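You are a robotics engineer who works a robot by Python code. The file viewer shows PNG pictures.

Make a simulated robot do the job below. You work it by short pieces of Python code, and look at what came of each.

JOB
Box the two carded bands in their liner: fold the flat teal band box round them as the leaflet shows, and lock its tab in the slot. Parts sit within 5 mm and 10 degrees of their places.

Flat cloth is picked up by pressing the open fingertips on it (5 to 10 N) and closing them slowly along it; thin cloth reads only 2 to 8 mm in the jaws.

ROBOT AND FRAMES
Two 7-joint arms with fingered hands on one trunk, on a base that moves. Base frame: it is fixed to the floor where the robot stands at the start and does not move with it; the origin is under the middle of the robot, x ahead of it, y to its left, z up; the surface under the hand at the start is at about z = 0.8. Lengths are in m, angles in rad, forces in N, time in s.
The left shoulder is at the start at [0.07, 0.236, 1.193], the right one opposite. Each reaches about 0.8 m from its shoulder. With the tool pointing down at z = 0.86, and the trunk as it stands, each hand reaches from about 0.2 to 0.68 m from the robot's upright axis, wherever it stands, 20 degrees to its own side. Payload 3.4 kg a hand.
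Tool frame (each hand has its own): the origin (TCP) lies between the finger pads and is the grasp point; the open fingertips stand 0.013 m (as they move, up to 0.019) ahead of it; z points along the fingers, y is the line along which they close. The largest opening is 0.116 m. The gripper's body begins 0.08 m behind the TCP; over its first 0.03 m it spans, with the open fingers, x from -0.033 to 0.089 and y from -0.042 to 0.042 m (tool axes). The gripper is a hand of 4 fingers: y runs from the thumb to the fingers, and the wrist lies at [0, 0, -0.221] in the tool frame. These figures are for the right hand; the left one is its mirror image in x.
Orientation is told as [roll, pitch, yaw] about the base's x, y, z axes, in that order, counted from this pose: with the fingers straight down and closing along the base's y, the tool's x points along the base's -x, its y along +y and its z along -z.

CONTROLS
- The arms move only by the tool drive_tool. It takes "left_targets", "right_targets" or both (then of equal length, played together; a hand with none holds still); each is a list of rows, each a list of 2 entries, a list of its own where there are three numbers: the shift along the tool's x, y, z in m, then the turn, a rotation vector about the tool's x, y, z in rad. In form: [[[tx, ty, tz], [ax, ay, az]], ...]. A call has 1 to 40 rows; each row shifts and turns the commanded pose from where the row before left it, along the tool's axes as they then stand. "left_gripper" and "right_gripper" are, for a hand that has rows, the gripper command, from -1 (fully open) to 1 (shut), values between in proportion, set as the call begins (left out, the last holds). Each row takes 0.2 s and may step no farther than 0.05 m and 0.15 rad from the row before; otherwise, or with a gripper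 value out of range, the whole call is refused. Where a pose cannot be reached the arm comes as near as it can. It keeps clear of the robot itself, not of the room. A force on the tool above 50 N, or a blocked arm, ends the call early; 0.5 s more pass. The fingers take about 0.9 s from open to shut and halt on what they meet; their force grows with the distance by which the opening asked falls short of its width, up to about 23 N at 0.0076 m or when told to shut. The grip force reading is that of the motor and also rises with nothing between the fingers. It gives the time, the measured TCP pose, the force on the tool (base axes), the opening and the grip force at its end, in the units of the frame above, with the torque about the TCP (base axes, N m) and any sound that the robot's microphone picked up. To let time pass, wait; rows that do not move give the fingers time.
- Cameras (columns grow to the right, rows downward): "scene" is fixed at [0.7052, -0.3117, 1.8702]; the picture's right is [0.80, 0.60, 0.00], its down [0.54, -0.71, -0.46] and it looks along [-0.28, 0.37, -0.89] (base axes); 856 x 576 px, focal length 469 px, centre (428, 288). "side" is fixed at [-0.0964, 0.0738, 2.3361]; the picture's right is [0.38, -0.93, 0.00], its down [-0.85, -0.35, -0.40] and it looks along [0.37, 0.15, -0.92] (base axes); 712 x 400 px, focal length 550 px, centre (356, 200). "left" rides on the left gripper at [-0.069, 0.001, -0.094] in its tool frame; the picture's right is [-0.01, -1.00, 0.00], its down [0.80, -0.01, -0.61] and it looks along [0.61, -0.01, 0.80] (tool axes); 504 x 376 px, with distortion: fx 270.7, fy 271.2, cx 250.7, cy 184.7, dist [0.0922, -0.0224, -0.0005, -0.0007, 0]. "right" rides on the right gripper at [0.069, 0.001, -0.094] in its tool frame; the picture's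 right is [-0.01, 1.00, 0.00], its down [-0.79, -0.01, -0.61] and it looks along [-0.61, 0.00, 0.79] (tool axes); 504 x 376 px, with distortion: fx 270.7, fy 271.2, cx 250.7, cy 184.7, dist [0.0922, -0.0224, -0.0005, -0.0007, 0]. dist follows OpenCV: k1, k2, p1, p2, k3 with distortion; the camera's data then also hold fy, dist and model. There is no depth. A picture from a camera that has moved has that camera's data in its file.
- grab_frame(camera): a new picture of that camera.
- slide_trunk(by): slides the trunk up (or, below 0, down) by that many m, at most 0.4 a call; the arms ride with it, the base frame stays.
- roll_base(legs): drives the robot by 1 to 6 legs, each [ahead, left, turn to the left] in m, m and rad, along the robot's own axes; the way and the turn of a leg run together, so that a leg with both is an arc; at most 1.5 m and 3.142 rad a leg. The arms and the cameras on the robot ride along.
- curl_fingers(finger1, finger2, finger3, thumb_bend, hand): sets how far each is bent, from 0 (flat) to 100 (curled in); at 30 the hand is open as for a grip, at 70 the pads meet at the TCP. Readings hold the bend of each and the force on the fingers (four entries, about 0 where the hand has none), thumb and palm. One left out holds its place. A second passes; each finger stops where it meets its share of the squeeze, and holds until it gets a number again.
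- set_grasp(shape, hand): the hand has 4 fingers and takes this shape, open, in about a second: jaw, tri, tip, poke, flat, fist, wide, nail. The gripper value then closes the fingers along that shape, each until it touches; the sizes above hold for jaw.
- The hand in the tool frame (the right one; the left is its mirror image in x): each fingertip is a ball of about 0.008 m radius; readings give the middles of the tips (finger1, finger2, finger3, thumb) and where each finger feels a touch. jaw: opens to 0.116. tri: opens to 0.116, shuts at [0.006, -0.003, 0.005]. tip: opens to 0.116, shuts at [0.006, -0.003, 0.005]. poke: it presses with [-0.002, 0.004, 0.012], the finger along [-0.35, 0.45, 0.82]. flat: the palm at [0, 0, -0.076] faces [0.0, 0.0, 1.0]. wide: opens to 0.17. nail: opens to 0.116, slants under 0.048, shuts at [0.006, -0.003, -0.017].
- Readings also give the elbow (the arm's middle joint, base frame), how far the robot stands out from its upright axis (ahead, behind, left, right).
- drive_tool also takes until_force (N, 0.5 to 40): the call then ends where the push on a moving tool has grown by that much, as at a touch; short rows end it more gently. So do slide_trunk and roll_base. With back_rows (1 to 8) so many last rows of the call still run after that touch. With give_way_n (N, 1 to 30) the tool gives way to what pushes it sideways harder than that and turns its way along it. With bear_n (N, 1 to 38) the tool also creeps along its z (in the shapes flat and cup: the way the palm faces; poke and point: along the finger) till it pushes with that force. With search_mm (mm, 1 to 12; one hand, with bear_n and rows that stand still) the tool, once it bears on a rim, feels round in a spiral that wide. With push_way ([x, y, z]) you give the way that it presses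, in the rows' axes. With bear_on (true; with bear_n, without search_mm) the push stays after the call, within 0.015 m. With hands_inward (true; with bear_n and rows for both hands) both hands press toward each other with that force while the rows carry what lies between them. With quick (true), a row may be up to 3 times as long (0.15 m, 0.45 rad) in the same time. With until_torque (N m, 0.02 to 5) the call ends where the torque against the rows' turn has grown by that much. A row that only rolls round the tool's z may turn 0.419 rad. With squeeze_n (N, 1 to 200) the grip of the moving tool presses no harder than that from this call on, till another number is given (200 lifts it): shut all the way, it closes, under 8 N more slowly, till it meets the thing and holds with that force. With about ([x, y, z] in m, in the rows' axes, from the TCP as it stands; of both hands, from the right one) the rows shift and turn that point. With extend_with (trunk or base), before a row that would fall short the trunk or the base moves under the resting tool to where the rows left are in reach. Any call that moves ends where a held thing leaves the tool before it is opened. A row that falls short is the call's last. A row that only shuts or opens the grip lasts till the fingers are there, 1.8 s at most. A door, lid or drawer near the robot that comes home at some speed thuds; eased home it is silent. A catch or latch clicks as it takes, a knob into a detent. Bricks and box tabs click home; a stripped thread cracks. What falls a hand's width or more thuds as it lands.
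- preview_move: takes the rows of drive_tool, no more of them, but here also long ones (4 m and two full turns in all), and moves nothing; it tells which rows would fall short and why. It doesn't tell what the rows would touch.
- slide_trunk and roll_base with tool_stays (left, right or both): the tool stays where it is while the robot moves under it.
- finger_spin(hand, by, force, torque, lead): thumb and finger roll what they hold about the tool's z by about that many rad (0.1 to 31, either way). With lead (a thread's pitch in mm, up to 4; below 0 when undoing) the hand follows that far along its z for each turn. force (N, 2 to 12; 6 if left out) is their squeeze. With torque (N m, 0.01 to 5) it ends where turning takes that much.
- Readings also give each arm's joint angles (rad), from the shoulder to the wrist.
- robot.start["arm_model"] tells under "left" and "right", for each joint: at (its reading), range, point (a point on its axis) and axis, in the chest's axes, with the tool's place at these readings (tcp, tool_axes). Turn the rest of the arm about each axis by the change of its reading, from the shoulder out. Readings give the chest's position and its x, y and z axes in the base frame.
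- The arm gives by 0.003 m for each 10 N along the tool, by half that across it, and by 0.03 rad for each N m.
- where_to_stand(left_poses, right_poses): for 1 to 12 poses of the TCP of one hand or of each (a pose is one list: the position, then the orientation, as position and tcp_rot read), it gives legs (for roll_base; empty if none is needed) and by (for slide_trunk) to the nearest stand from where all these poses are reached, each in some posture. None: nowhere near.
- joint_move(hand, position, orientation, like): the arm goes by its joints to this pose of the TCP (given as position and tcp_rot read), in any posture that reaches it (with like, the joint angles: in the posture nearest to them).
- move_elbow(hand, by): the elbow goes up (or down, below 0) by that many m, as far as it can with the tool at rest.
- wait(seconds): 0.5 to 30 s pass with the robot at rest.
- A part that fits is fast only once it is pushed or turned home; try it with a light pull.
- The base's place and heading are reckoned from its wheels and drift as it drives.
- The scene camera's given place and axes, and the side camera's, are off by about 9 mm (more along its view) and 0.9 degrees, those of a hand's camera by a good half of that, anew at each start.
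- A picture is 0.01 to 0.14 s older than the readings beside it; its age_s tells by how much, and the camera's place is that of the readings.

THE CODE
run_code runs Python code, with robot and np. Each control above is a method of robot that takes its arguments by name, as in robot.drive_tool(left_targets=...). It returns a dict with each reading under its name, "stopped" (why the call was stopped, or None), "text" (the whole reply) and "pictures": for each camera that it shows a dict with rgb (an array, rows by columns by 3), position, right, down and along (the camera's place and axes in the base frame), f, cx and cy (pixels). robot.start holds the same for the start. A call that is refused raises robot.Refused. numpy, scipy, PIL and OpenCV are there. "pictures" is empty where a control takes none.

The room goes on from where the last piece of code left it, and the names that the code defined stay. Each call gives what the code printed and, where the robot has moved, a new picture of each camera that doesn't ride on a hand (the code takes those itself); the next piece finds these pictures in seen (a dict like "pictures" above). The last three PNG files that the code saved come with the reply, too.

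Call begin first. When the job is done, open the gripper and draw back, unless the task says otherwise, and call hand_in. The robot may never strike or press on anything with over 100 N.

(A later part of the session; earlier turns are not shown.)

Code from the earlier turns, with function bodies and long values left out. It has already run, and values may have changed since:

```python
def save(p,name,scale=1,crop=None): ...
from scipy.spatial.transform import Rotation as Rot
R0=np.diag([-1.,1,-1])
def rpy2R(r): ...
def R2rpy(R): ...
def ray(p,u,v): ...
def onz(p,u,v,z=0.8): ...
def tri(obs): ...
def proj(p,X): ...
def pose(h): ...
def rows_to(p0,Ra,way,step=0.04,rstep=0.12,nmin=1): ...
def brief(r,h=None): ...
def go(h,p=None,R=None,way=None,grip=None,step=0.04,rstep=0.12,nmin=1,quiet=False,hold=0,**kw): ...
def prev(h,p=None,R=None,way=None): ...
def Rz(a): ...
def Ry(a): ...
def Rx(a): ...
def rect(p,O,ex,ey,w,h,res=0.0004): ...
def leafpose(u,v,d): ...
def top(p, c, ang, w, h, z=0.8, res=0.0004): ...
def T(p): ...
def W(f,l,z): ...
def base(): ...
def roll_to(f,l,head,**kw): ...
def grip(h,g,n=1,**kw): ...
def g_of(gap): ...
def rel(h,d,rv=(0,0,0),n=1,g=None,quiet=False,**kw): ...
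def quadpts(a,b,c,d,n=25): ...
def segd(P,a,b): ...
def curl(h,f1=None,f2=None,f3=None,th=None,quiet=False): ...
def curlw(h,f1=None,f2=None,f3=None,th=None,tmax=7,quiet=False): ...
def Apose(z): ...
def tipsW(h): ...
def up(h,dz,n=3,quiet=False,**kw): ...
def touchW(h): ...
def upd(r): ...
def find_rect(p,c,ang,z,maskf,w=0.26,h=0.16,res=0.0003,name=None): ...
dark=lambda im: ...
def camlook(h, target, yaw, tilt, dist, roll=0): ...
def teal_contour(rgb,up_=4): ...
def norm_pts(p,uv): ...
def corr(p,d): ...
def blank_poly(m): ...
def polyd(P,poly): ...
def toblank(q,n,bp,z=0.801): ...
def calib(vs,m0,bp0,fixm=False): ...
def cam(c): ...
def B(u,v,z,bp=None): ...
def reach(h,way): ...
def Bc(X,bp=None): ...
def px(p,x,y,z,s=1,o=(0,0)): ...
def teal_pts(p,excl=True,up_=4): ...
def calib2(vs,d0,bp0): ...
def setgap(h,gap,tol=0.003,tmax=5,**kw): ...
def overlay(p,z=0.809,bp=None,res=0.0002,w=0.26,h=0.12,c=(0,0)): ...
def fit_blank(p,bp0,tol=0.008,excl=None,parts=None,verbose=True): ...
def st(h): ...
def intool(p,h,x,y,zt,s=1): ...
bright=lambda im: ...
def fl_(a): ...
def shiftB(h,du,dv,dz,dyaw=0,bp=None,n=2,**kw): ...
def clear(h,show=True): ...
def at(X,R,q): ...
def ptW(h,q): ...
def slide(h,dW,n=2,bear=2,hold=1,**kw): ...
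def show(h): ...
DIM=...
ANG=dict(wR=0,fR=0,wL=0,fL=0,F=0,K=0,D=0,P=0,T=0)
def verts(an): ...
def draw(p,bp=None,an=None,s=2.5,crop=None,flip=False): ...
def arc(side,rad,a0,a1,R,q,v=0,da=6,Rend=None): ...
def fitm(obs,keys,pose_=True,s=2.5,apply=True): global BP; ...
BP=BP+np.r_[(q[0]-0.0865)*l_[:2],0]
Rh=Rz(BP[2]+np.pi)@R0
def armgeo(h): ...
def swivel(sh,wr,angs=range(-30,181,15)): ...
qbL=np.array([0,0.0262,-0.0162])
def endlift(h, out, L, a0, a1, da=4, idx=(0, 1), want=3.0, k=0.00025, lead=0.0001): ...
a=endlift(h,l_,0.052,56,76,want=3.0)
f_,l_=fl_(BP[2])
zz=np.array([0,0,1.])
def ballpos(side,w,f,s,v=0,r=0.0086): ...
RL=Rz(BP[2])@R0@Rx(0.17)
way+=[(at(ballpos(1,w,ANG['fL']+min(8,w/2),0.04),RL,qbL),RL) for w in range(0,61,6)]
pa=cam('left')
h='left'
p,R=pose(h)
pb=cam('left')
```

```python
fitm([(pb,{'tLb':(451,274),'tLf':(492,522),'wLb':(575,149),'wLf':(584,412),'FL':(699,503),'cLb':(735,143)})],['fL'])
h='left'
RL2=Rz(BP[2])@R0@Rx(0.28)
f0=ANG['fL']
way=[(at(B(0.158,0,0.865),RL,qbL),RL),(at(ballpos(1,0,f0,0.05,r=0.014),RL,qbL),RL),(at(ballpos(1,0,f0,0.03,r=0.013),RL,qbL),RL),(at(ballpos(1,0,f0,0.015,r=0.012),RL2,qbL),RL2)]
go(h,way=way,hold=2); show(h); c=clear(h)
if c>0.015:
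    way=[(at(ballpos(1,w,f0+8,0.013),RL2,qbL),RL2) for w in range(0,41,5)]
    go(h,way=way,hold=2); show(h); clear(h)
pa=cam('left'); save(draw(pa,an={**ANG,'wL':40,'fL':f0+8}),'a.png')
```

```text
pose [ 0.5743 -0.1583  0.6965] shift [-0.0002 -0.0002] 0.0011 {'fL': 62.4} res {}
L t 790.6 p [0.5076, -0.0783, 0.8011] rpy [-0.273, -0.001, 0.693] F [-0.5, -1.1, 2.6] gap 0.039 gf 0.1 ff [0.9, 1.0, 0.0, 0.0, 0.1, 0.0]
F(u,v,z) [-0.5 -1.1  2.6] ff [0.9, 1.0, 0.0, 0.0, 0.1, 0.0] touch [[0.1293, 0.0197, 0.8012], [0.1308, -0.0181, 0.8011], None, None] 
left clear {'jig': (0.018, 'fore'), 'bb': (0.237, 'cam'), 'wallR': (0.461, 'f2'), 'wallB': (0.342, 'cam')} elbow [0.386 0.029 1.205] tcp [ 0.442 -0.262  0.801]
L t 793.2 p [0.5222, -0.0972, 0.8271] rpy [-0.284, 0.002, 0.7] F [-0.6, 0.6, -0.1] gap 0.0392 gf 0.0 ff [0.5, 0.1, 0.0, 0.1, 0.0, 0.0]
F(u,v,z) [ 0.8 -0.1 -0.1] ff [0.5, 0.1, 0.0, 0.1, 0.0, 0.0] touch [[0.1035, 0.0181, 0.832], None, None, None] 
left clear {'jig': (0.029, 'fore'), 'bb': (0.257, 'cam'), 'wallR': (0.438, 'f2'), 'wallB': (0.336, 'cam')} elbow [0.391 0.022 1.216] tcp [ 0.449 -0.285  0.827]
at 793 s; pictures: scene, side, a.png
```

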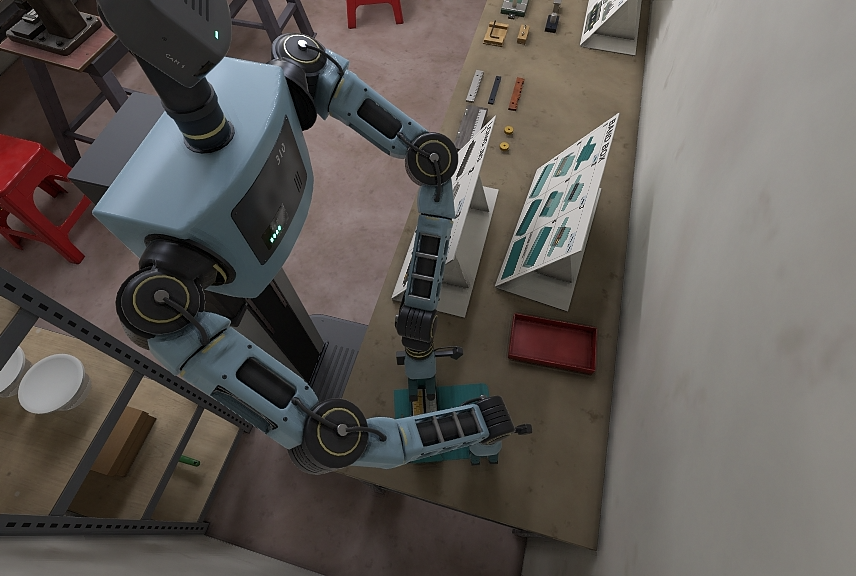

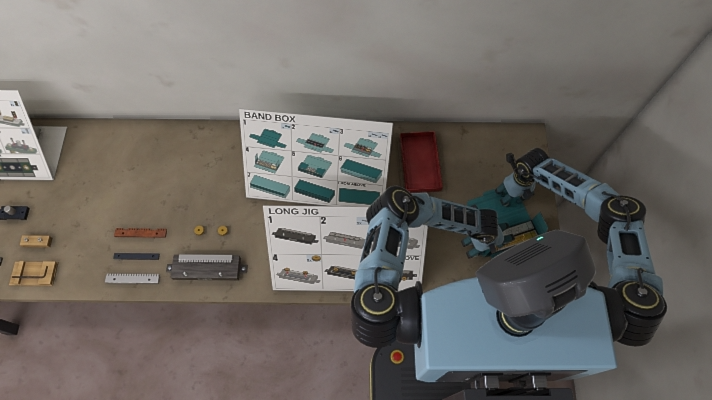

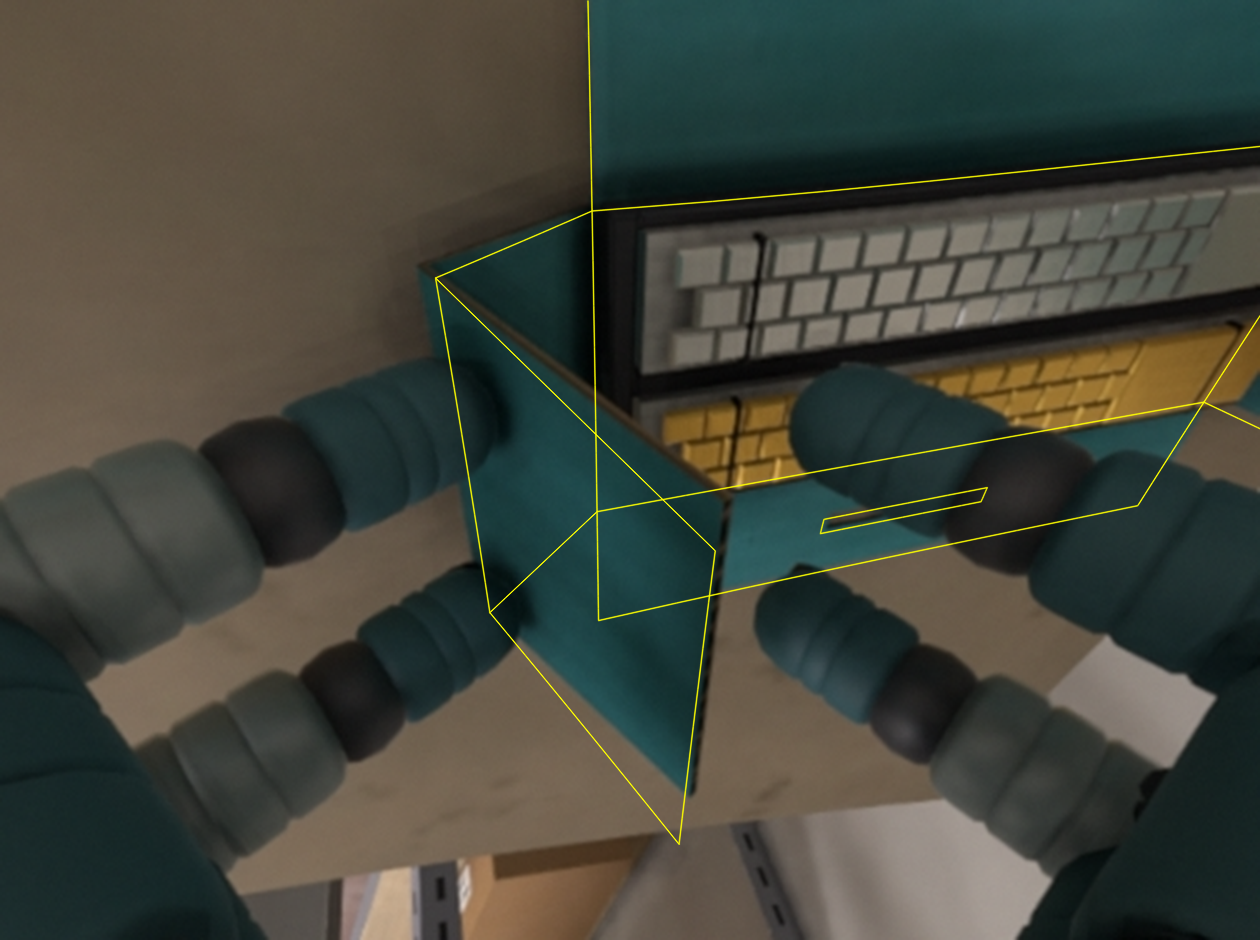

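```python
fitm([(pa,{'tLb':(728,497),'tLf':(692,797),'wLb':(422,267),'cLb':(590,209)})],['wL','fL'],pose_=False)
h='left'
way=[(at(ballpos(1,w,f0+8,0.013),RL2,qbL),RL2) for w in range(45,86,5)]
go(h,way=way,hold=2); show(h); clear(h)
pa=cam('left'); save(draw(pa,an={**ANG,'wL':80,'fL':80}),'a.png')
```

```text
pose [ 0.5743 -0.1583  0.6965] shift [0. 0.] 0.0 {'wL': 34.1, 'fL': 83.1} res {'tLb': [0.6, 2.5], 'wLb': [-2.2, 1.5]}
L t 795.7 p [0.5446, -0.1223, 0.8391] rpy [-0.284, 0.002, 0.7] F [-0.5, 0.0, 0.7] gap 0.0396 gf 0.0 ff [1.0, 0.1, 0.0, 0.1, 0.0, 0.0]
F(u,v,z) [ 0.3 -0.4  0.7] ff [1.0, 0.1, 0.0, 0.1, 0.0, 0.0] touch [[0.0725, 0.0207, 0.8372], None, None, None] 
left clear {'jig': (0.047, 'fore'), 'bb': (0.275, 'fore'), 'wallR': (0.406, 'f2'), 'wallB': (0.324, 'cam')} elbow [ 0.382 -0.003  1.215] tcp [ 0.46  -0.316  0.839]
at 796 s; pictures: scene, side, a.png
```

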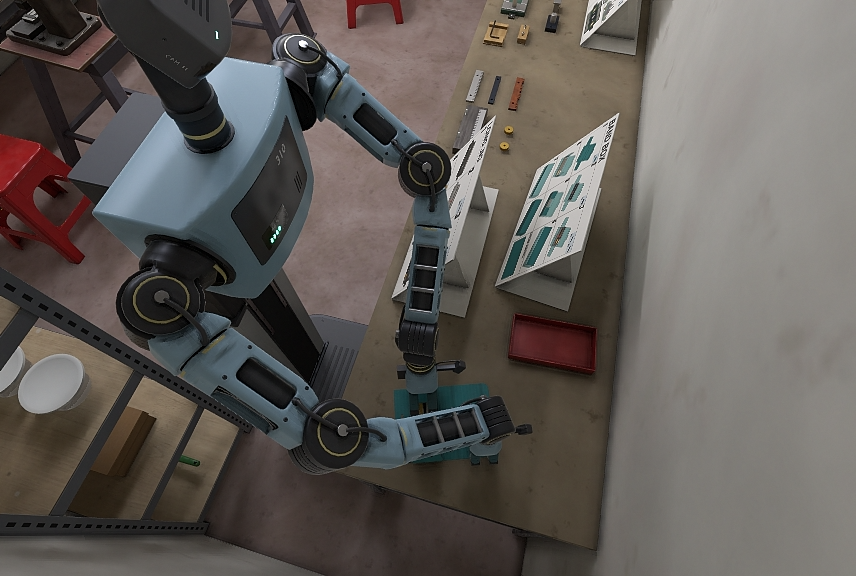

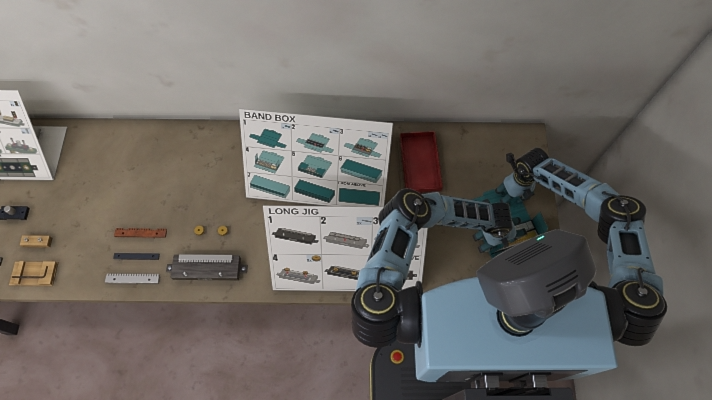

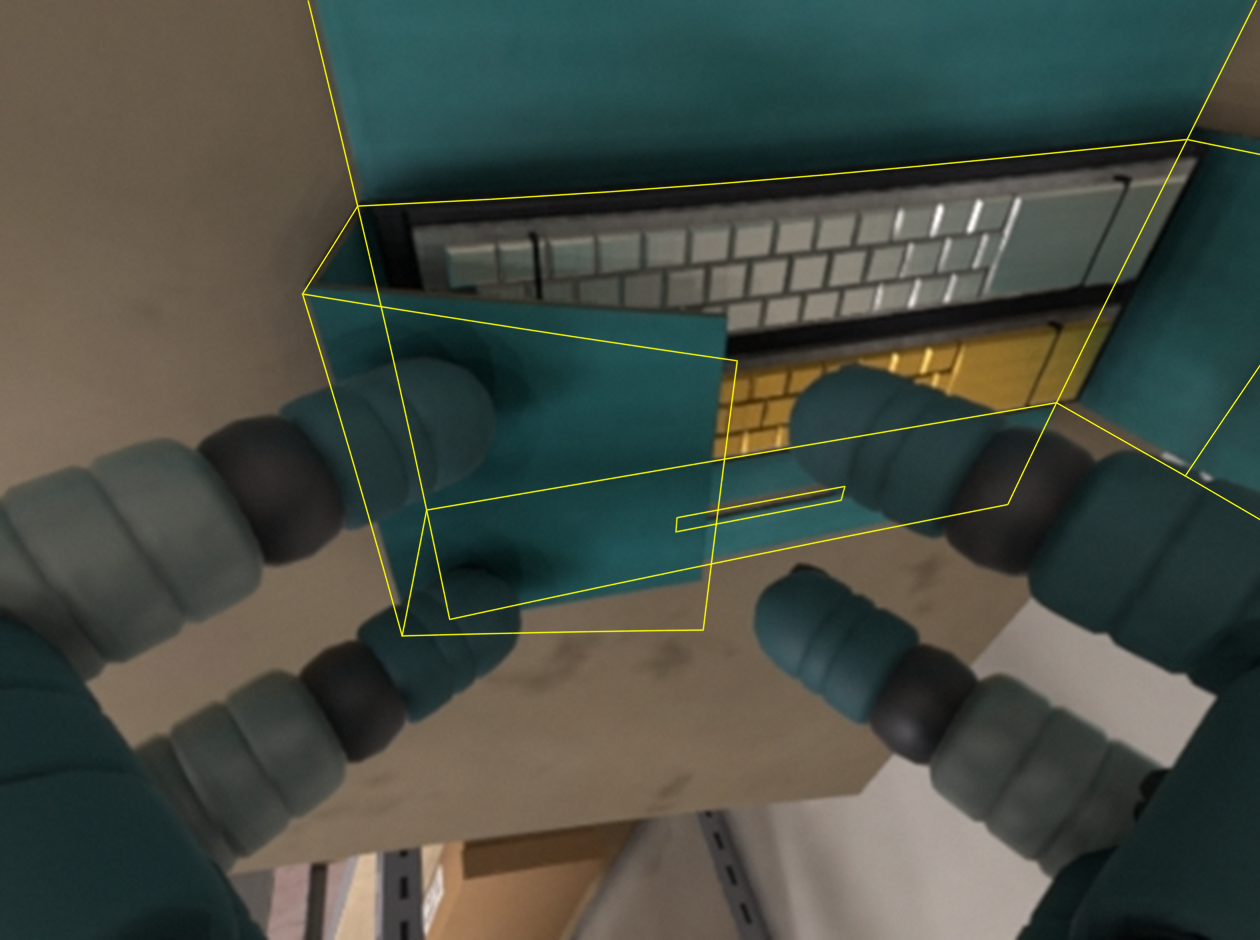

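```python
fitm([(pa,{'tLb':(727,314),'tLf':(703,581),'wLb':(306,286),'cLb':(362,205),'cRb':(1192,130)})],['wL','fL'],apply=False)
r=upd(robot.wait(seconds=8))
h='left'
def wallpos(side,w,s,v=0,r=0.0086):
    t1=np.radians(w); return B(side*(DIM['a']+s*np.cos(t1)+r*np.sin(t1)),v,0.8006+s*np.sin(t1)-r*np.cos(t1))
p,R=pose(h)
go(h,way=[(p+0.008*zz+0.006*l_,R),(at(B(0.112,0,0.858),RL2,qbL),RL2),(at(B(0.122,0,0.845),RL2,qbL),RL2)],hold=2); clear(h)
pb=cam('left'); save(draw(pb,an={**ANG,'wL':60,'fL':72}),'b.png')
```

```text
pose [ 0.5757 -0.1583  0.7023] shift [-0.0009  0.0011] 0.0058 {'wL': 79.7, 'fL': 91.6} res {'cLb': [-0.3, -1.5]}
L t 805.0 p [0.5153, -0.0878, 0.8352] rpy [-0.277, 0.0, 0.692] F [-0.3, -0.1, -0.6] gap 0.0394 gf 0.1 ff [0.1, 0.1, 0.0, 0.0, 0.0, 0.0]
left clear {'jig': (0.029, 'fore'), 'bb': (0.249, 'cam'), 'wallR': (0.449, 'f2'), 'wallB': (0.338, 'cam')} elbow [0.395 0.033 1.225] tcp [ 0.446 -0.273  0.835]
at 805 s; pictures: scene, side, b.png
```

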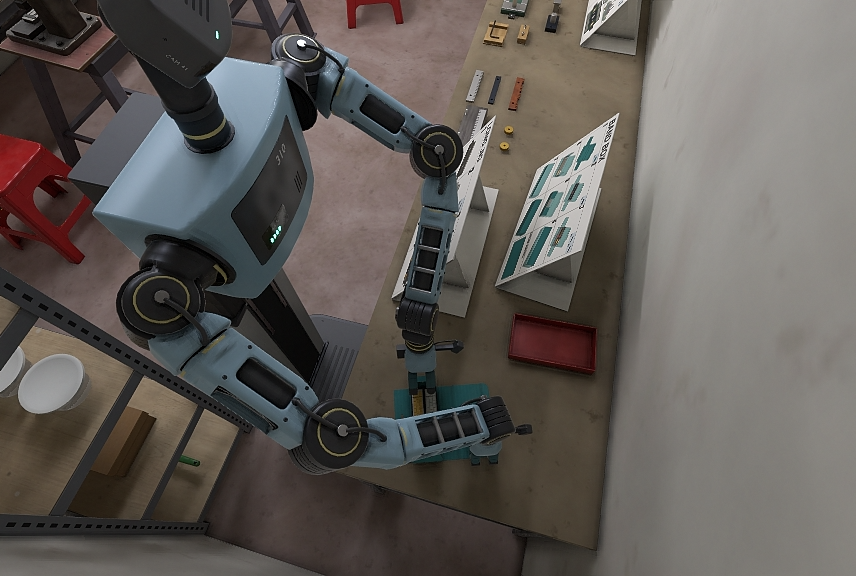

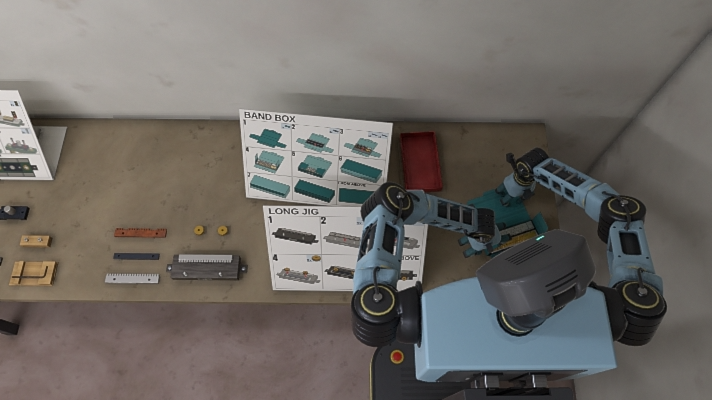

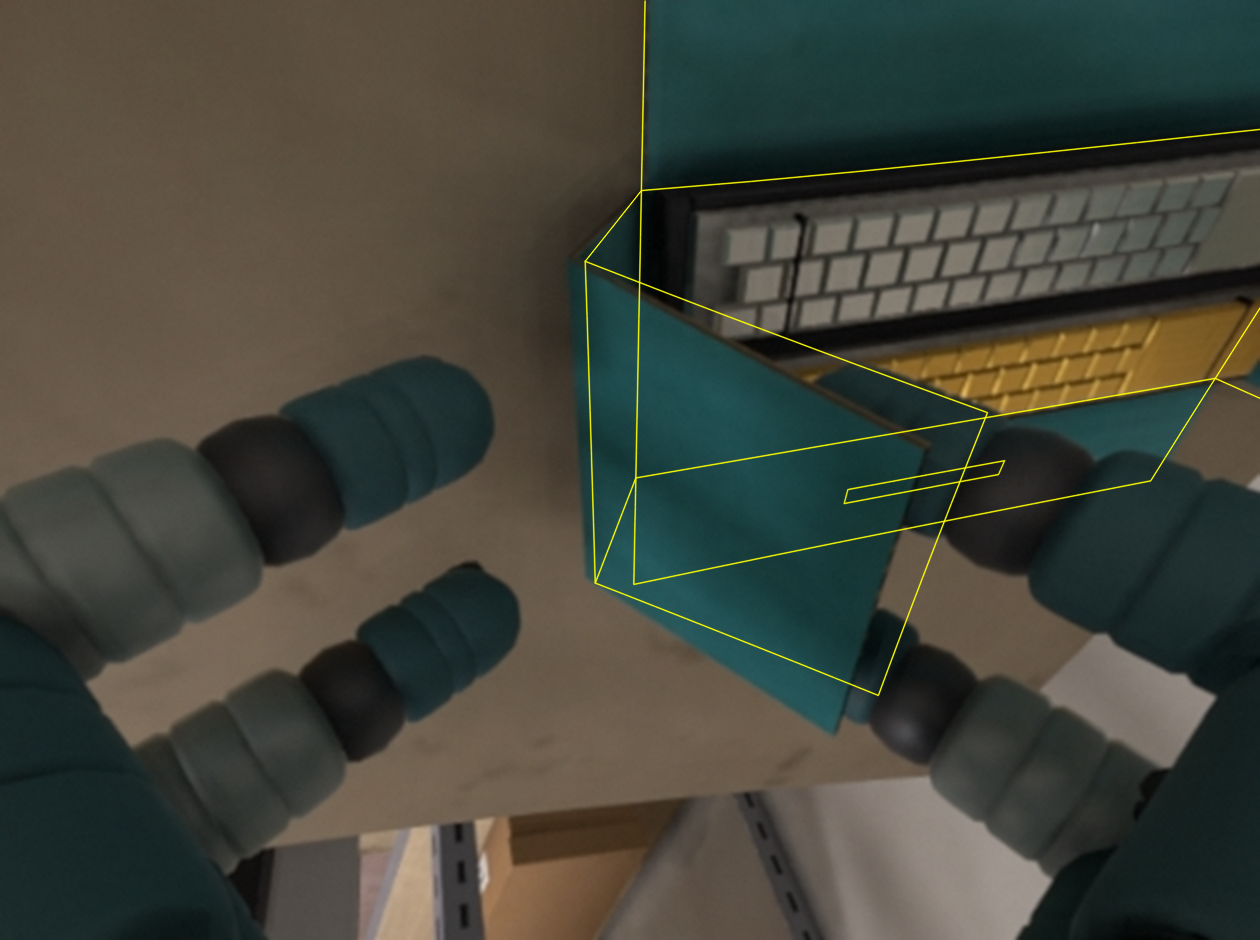

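```python
fitm([(pb,{'tLb':(927,447),'tLf':(836,736),'wLb':(570,258),'wLf':(586,578),'cLb':(646,189),'cRf':(1218,379)})],['wL','fL'],apply=True)
h='left'
p,R=pose(h)
go(h,way=[(p-0.016*l_+0.008*zz,R),(p-0.022*l_+0.06*zz,R)],hold=1); clear(h)
RS=Rot.from_rotvec(-0.08*f_).as_matrix()@Rz(BP[2]+np.pi/2)@R0
print(RS[:,2]@l_)
go(h,B(0.12,0,0.92),RS); clear(h)
r=upd(robot.set_grasp(shape='jaw',hand=h)); setgap(h,0.024)
qS=np.array([0.019,0,0.005])
go(h,at(B(0.125,0,0.88),RS,qS),RS,hold=2); clear(h)
pb=cam('left'); save(draw(pb),'b.png')
```

```text
pose [ 0.575  -0.1591  0.697 ] shift [-0.0011  0.    ] 0.0006 {'wL': 54.3, 'fL': 66.7} res {}
L t 806.3 p [0.5299, -0.1018, 0.896] rpy [-0.277, 0.0, 0.692] F [-0.5, -0.6, -0.5] gap 0.0394 gf 0.1 ff [0.0, 0.1, 0.0, 0.0, 0.0, 0.1]
left clear {'jig': (0.065, 'fore'), 'bb': (0.27, 'cam'), 'wallR': (0.431, 'f2'), 'wallB': (0.33, 'cam')} elbow [0.406 0.032 1.258] tcp [ 0.454 -0.292  0.896]
-0.07991469396917268
L t 810.1 p [0.4968, -0.069, 0.9207] rpy [0.001, 0.081, 2.267] F [-0.2, -1.5, 0.5] gap 0.0394 gf 0.0 ff [0.1, 0.1, 0.0, 0.0, 0.1, 0.0]
left clear {'jig': (0.07, 'cam'), 'bb': (0.277, 'fore'), 'wallR': (0.466, 'wrist'), 'wallB': (0.38, 'wrist')} elbow [0.406 0.056 1.247] tcp [ 0.435 -0.249  0.921]
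L t 814.8 p [0.4817, -0.0485, 0.8851] rpy [0.001, 0.081, 2.267] F [0.2, -0.2, 0.2] gap 0.0229 gf 0.1 ff [0.0, 0.0, 0.0, 0.1, 0.1, 0.0]
left clear {'jig': (0.045, 'cam'), 'bb': (0.257, 'cam'), 'wallR': (0.491, 'wrist'), 'wallB': (0.386, 'wrist')} elbow [0.4   0.07  1.234] tcp [ 0.429 -0.224  0.885]
at 815 s; pictures: scene, side, b.png
```

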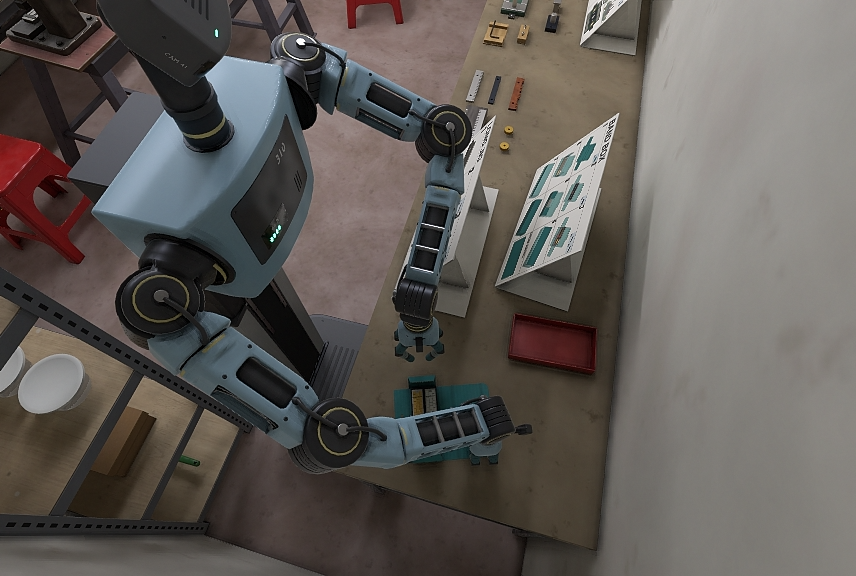

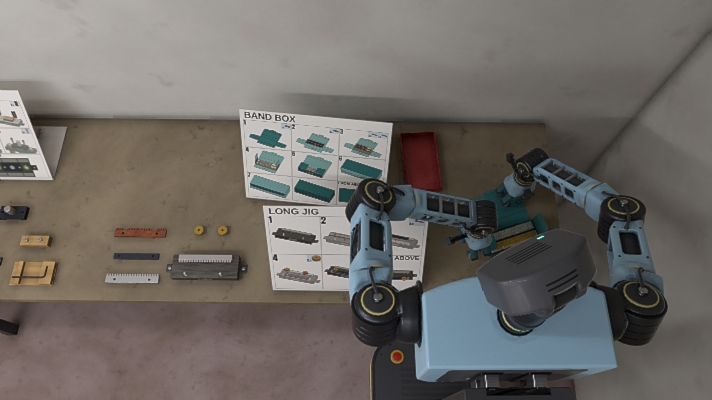

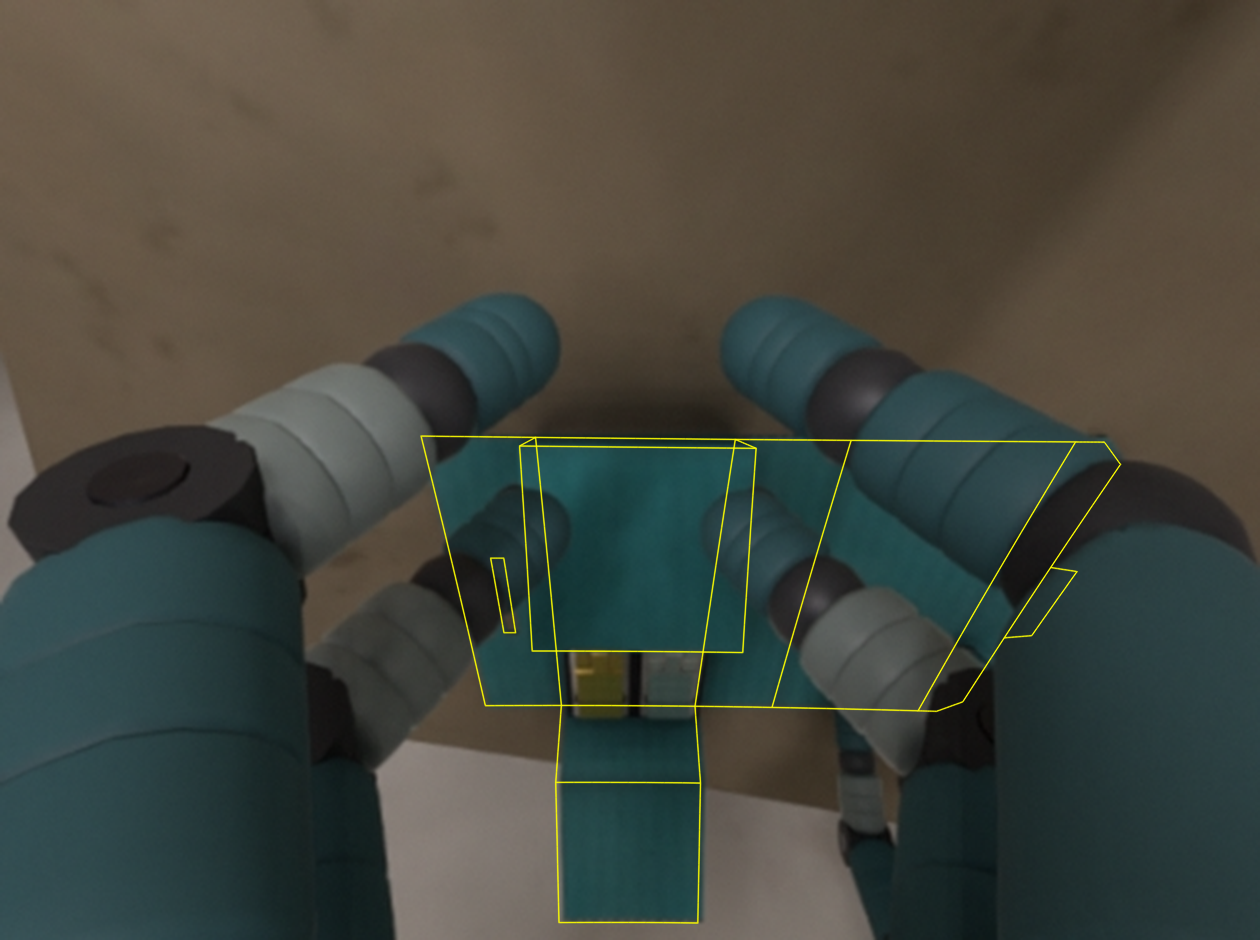

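```python
h='left'
r=upd(robot.move_elbow(hand=h,by=0.1)); clear(h)
go(h,at(B(0.116,0,0.85),RS,qS),RS,quiet=True); c=clear(h)
go(h,at(B(0.114,0,0.826),RS,qS),RS,hold=1,quiet=True); c=clear(h)
way=[(at(B(0.103,0,0.825),RS,qS),RS)]+[(at(wallpos(1,w,0.026),RS,qS),RS) for w in range(80,107,4)]
go(h,way=way,hold=2); show(h); clear(h); print(Bc(ptW(h,qS)),Bc(wallpos(1,104,0.026)))
pa=cam('left'); save(draw(pa,an={**ANG,'wL':104}),'a.png')
pb=cam('right'); save(draw(pb,an={**ANG,'wL':104}),'b.png')
```

```text
left clear {'jig': (0.046, 'cam'), 'bb': (0.257, 'cam'), 'wallR': (0.49, 'wrist'), 'wallB': (0.386, 'wrist')} elbow [ 0.407 -0.011  1.339] tcp [ 0.43  -0.225  0.884]
left clear {'jig': (0.054, 'cam'), 'bb': (0.252, 'cam'), 'wallR': (0.482, 'wrist'), 'wallB': (0.384, 'wrist')} elbow [ 0.405 -0.006  1.297] tcp [ 0.432 -0.232  0.854]
left clear {'jig': (0.046, 'fore'), 'bb': (0.244, 'cam'), 'wallR': (0.481, 'wrist'), 'wallB': (0.383, 'wrist')} elbow [ 0.402 -0.002  1.267] tcp [ 0.433 -0.234  0.829]
L t 820.8 p [0.509, -0.0816, 0.8307] rpy [0.004, 0.074, 2.263] F [-0.8, -0.4, 0.3] gap 0.023 gf 0.0 ff [0.1, 0.0, 1.1, 0.0, 0.0, 0.1]
F(u,v,z) [ 0.2 -0.9  0.3] ff [0.1, 0.0, 1.1, 0.0, 0.0, 0.1] touch [None, None, [0.0768, 0.0208, 0.8224], None] 
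left clear {'jig': (0.046, 'fore'), 'bb': (0.262, 'cam'), 'wallR': (0.449, 'wrist'), 'wallB': (0.372, 'wrist')} elbow [ 0.388 -0.002  1.224] tcp [ 0.442 -0.265  0.831]
[ 0.0824 -0.001   0.8271] [0.0836 0.     0.8279]
at 821 s; pictures: scene, side, a.png, b.png
```

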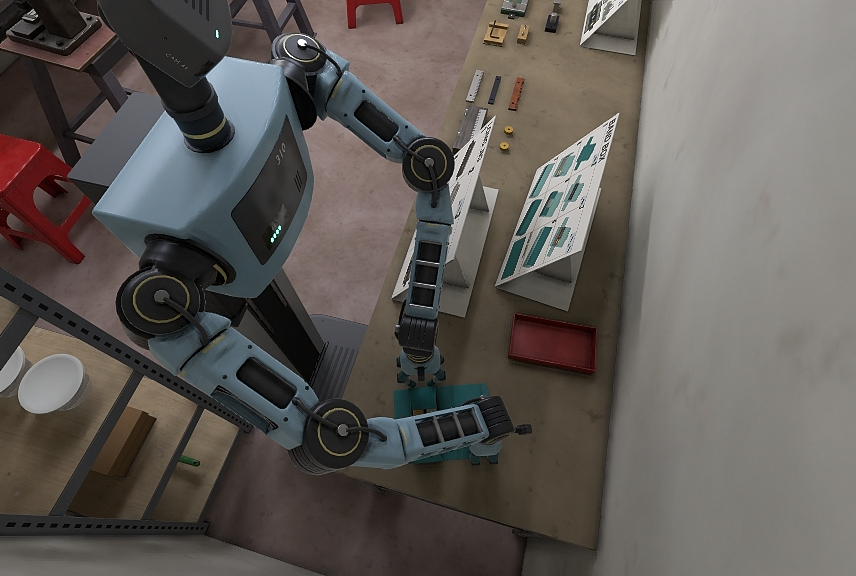

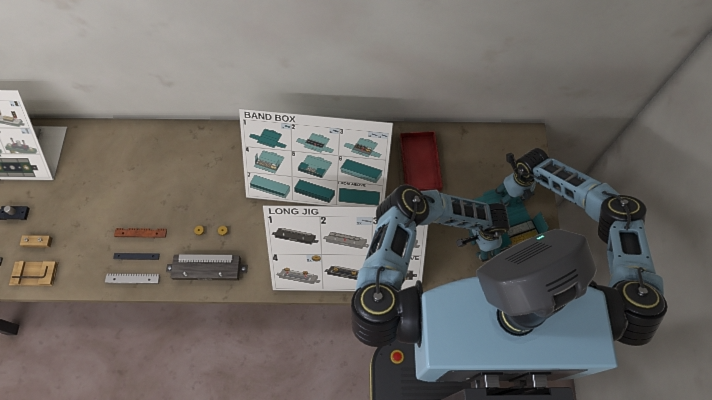

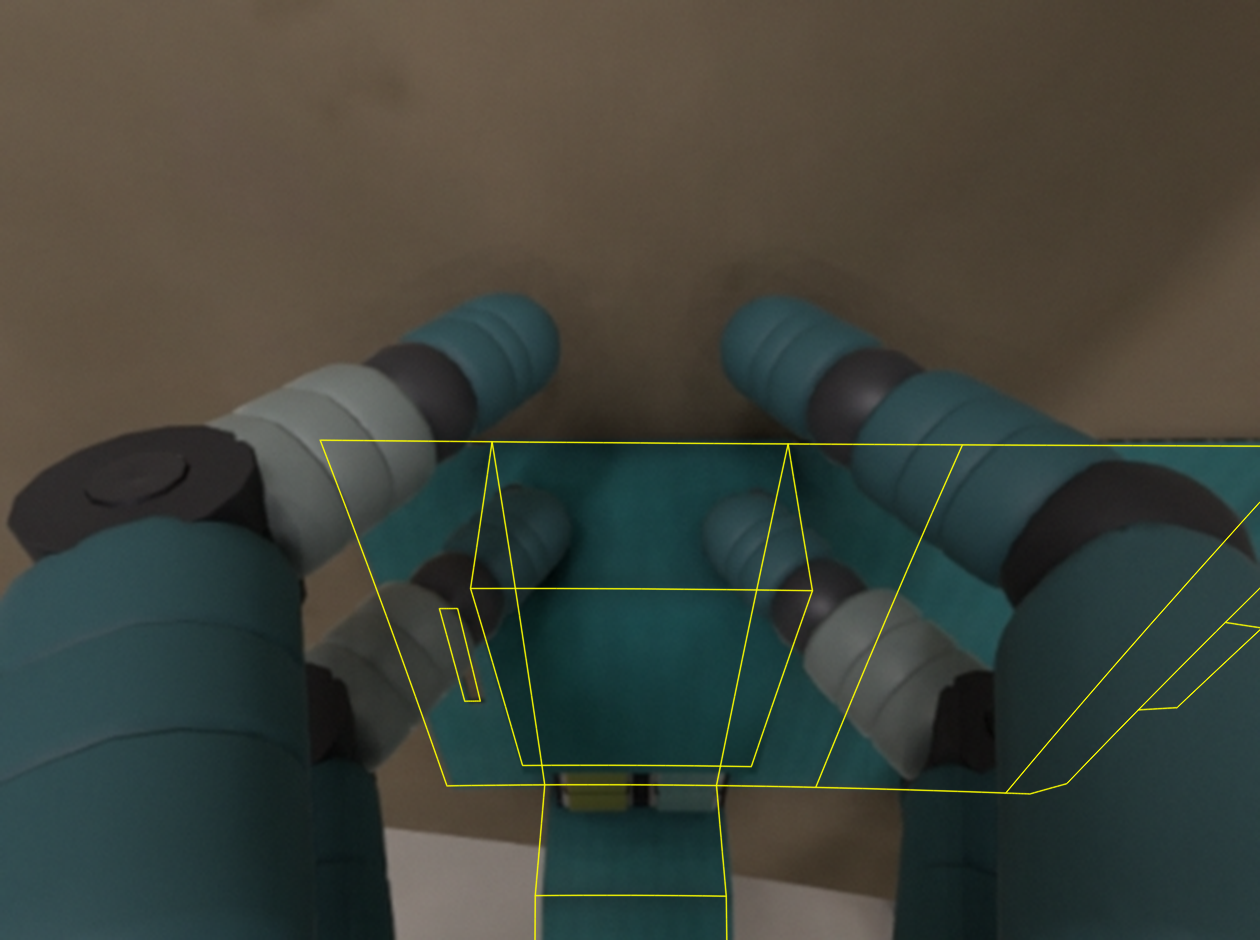

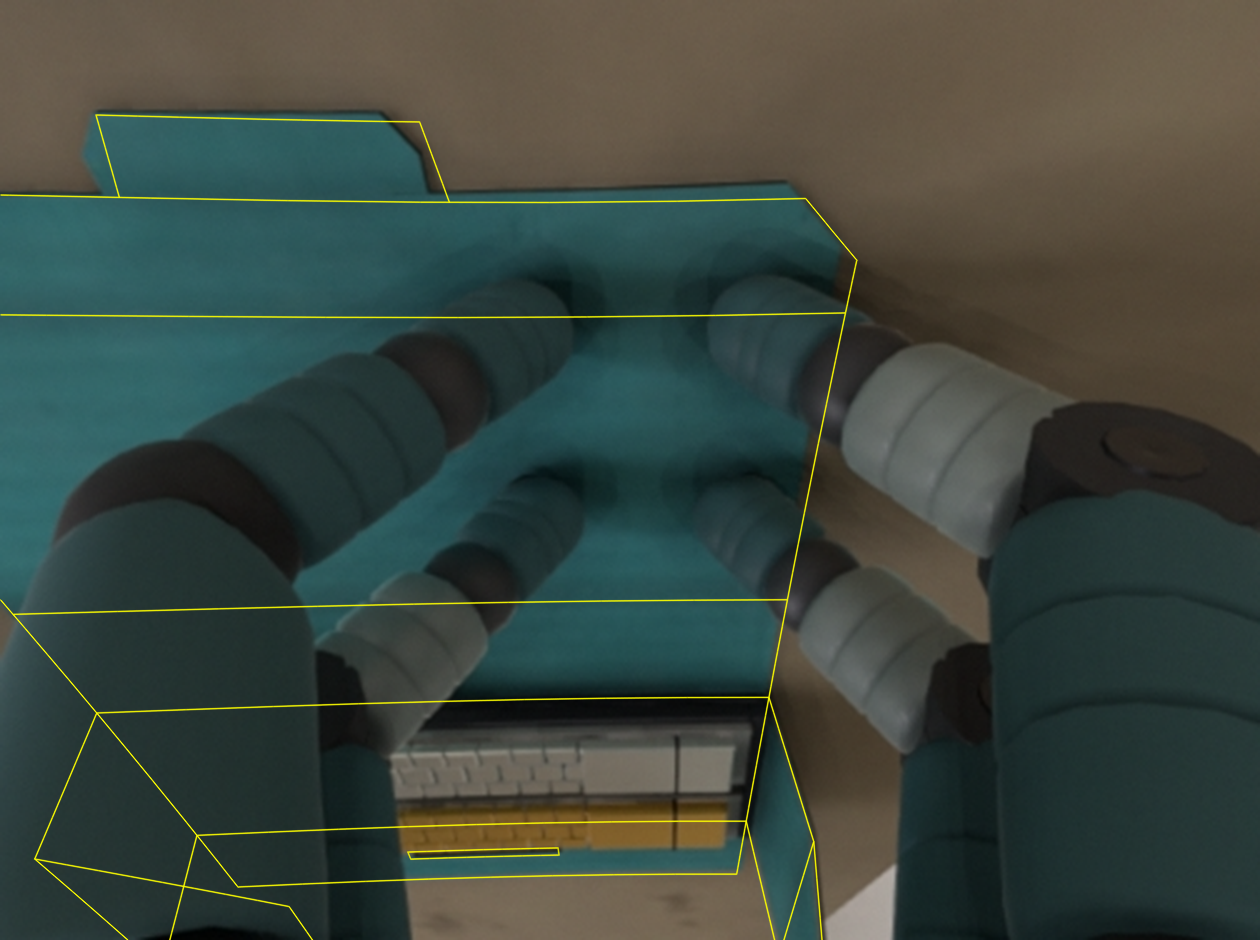

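```python
h='left'
shiftB(h,-0.001,0,0,n=1)
r=upd(robot.wait(seconds=30)); show(h)
p,R=pose(h)
go(h,way=[(p+0.016*l_,R),(p+0.02*l_+0.08*zz,R)],hold=1); clear(h)
RL=Rz(BP[2])@R0
go(h,B(0.07,0.0,0.93),RL,grip=-1,hold=2); clear(h)
pb=cam('left'); save(draw(pb,an={**ANG,'wL':85}),'b.png')
```

```text
F(u,v,z) [ 1.1 -0.  -0.7] ff [0.0, 0.0, 0.8, 0.1, 0.0, 0.0] touch [None, None, [0.0752, 0.0194, 0.8206], None] 
L t 853.1 p [0.4953, -0.0648, 0.9106] rpy [0.004, 0.074, 2.263] F [0.4, -0.3, -0.4] gap 0.0235 gf 0.1 ff [0.1, 0.0, 0.0, 0.0, 0.1, 0.0]
left clear {'jig': (0.066, 'cam'), 'bb': (0.273, 'cam'), 'wallR': (0.469, 'wrist'), 'wallB': (0.379, 'wrist')} elbow [0.414 0.039 1.278] tcp [ 0.436 -0.244  0.911]
L t 856.4 p [0.5312, -0.1081, 0.931] rpy [0.0, -0.004, 0.697] F [0.2, -0.1, -0.6] gap 0.1155 gf 0.1 ff [0.1, 0.0, 0.0, 0.0, 0.0, 0.1]
left clear {'jig': (0.118, 'fore'), 'bb': (0.292, 'f0'), 'wallR': (0.381, 'f2'), 'wallB': (0.323, 'cam')} elbow [ 0.397 -0.022  1.275] tcp [ 0.453 -0.298  0.931]
at 856 s; pictures: scene, side, b.png
```

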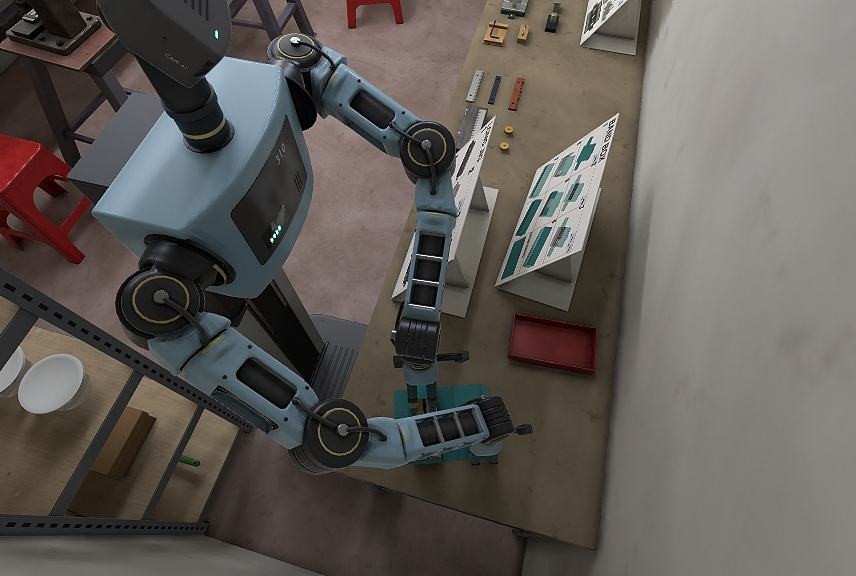

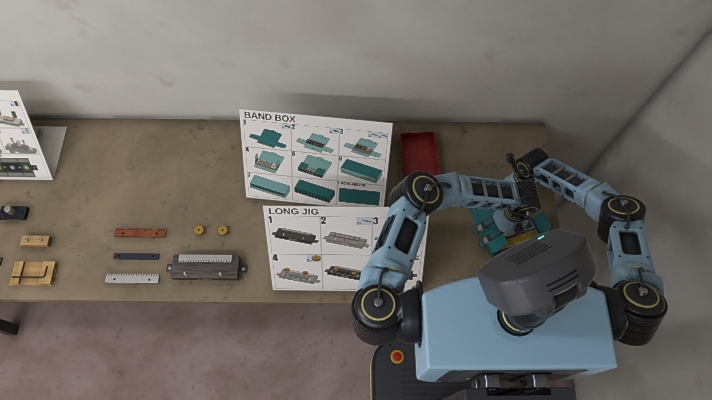

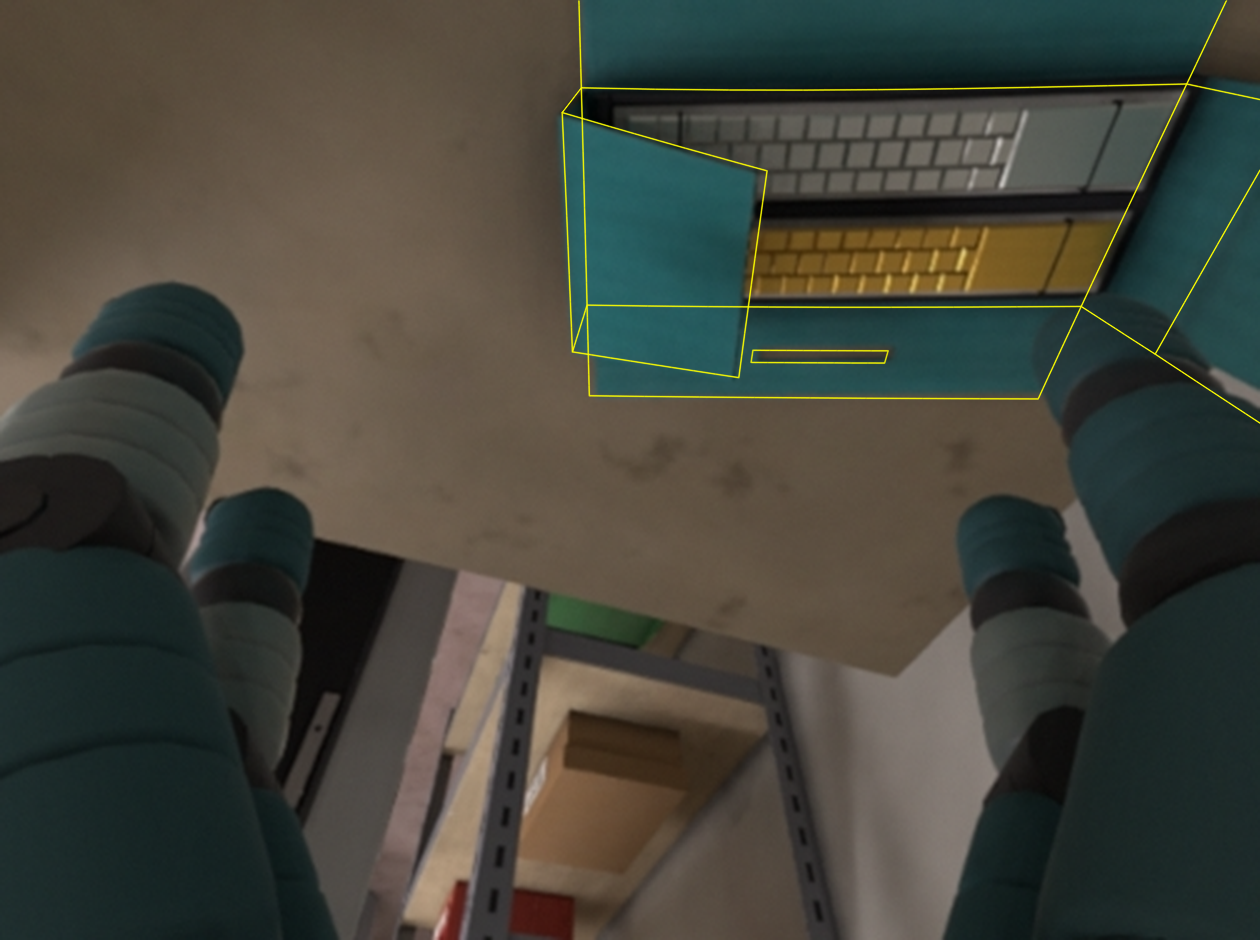

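```python
pr=cam('right')
fitm([(pb,{'tLb':(757,174),'tLf':(733,375),'wLb':(561,116),'wLf':(573,352),'FL':(589,397),'FR':(1041,397),'cRb':(1190,77),'s1R':(886,362)})],['wL','fL'])
h='left'
go(h,B(0.14,-0.11,0.93),Rz(BP[2]+np.pi/2+0.45)@R0,hold=1); clear(h)
h='right'
up(h,0.11,n=4,quiet=True)
f_,l_=fl_(BP[2])
RR=Rz(BP[2]+np.pi)@R0@Rx(0.2); qO=np.array([0,0.066,0.005]); print(RR[:,2]@l_,RR@qO@l_)
go(h,at(B(-0.105,0,0.92),RR,qO),RR,grip=-1,hold=2); setgap(h,0.116); clear(h)
go(h,at(B(-0.10,0,0.879),RR,qO),RR,hold=2); clear(h)
pa=cam('right'); save(draw(pa),'a.png')
pb=cam('left'); save(draw(pb),'b.png')
```

```text
pose [ 0.5754 -0.1589  0.7074] shift [-0.0001  0.0004] 0.0104 {'wL': 84.2, 'fL': 64.1} res {'tLf': [0.2, 2.8]}
L t 860.2 p [0.4013, -0.1226, 0.9294] rpy [-0.001, 0.004, 2.73] F [0.8, 0.0, -0.5] gap 0.1155 gf 0.1 ff [0.0, 0.0, 0.0, 0.0, 0.0, 0.0]
left clear {'jig': (0.118, 'f3'), 'bb': (0.297, 'elbow'), 'wallR': (0.425, 'f1'), 'wallB': (0.398, 'elbow')} elbow [0.406 0.    1.283] tcp [ 0.327 -0.263  0.929]
0.19866933079506124 -0.06369104748354666
R t 863.1 p [0.6037, -0.1908, 0.9372] rpy [-0.203, -0.001, -2.437] F [0.5, -0.3, 0.3] gap 0.1159 gf 0.1 ff [0.0, 0.0, 0.1, 0.0, 0.0, 0.0]
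right clear {'jig': (0.258, 'f3'), 'bb': (0.374, 'f3'), 'wallR': (0.06, 'elbow'), 'wallB': (0.28, 'cam')} elbow [ 0.29  -0.632  1.266] tcp [ 0.489 -0.402  0.937]
R t 864.4 p [0.5976, -0.1865, 0.8958] rpy [-0.203, -0.003, -2.437] F [-0.2, -0.2, 0.1] gap 0.1159 gf 0.1 ff [0.0, 0.1, 0.0, 0.1, 0.0, 0.0]
right clear {'jig': (0.259, 'f3'), 'bb': (0.366, 'f3'), 'wallR': (0.072, 'elbow'), 'wallB': (0.284, 'cam')} elbow [ 0.297 -0.62   1.249] tcp [ 0.485 -0.395  0.896]
at 864 s; pictures: scene, side, a.png, b.png
```

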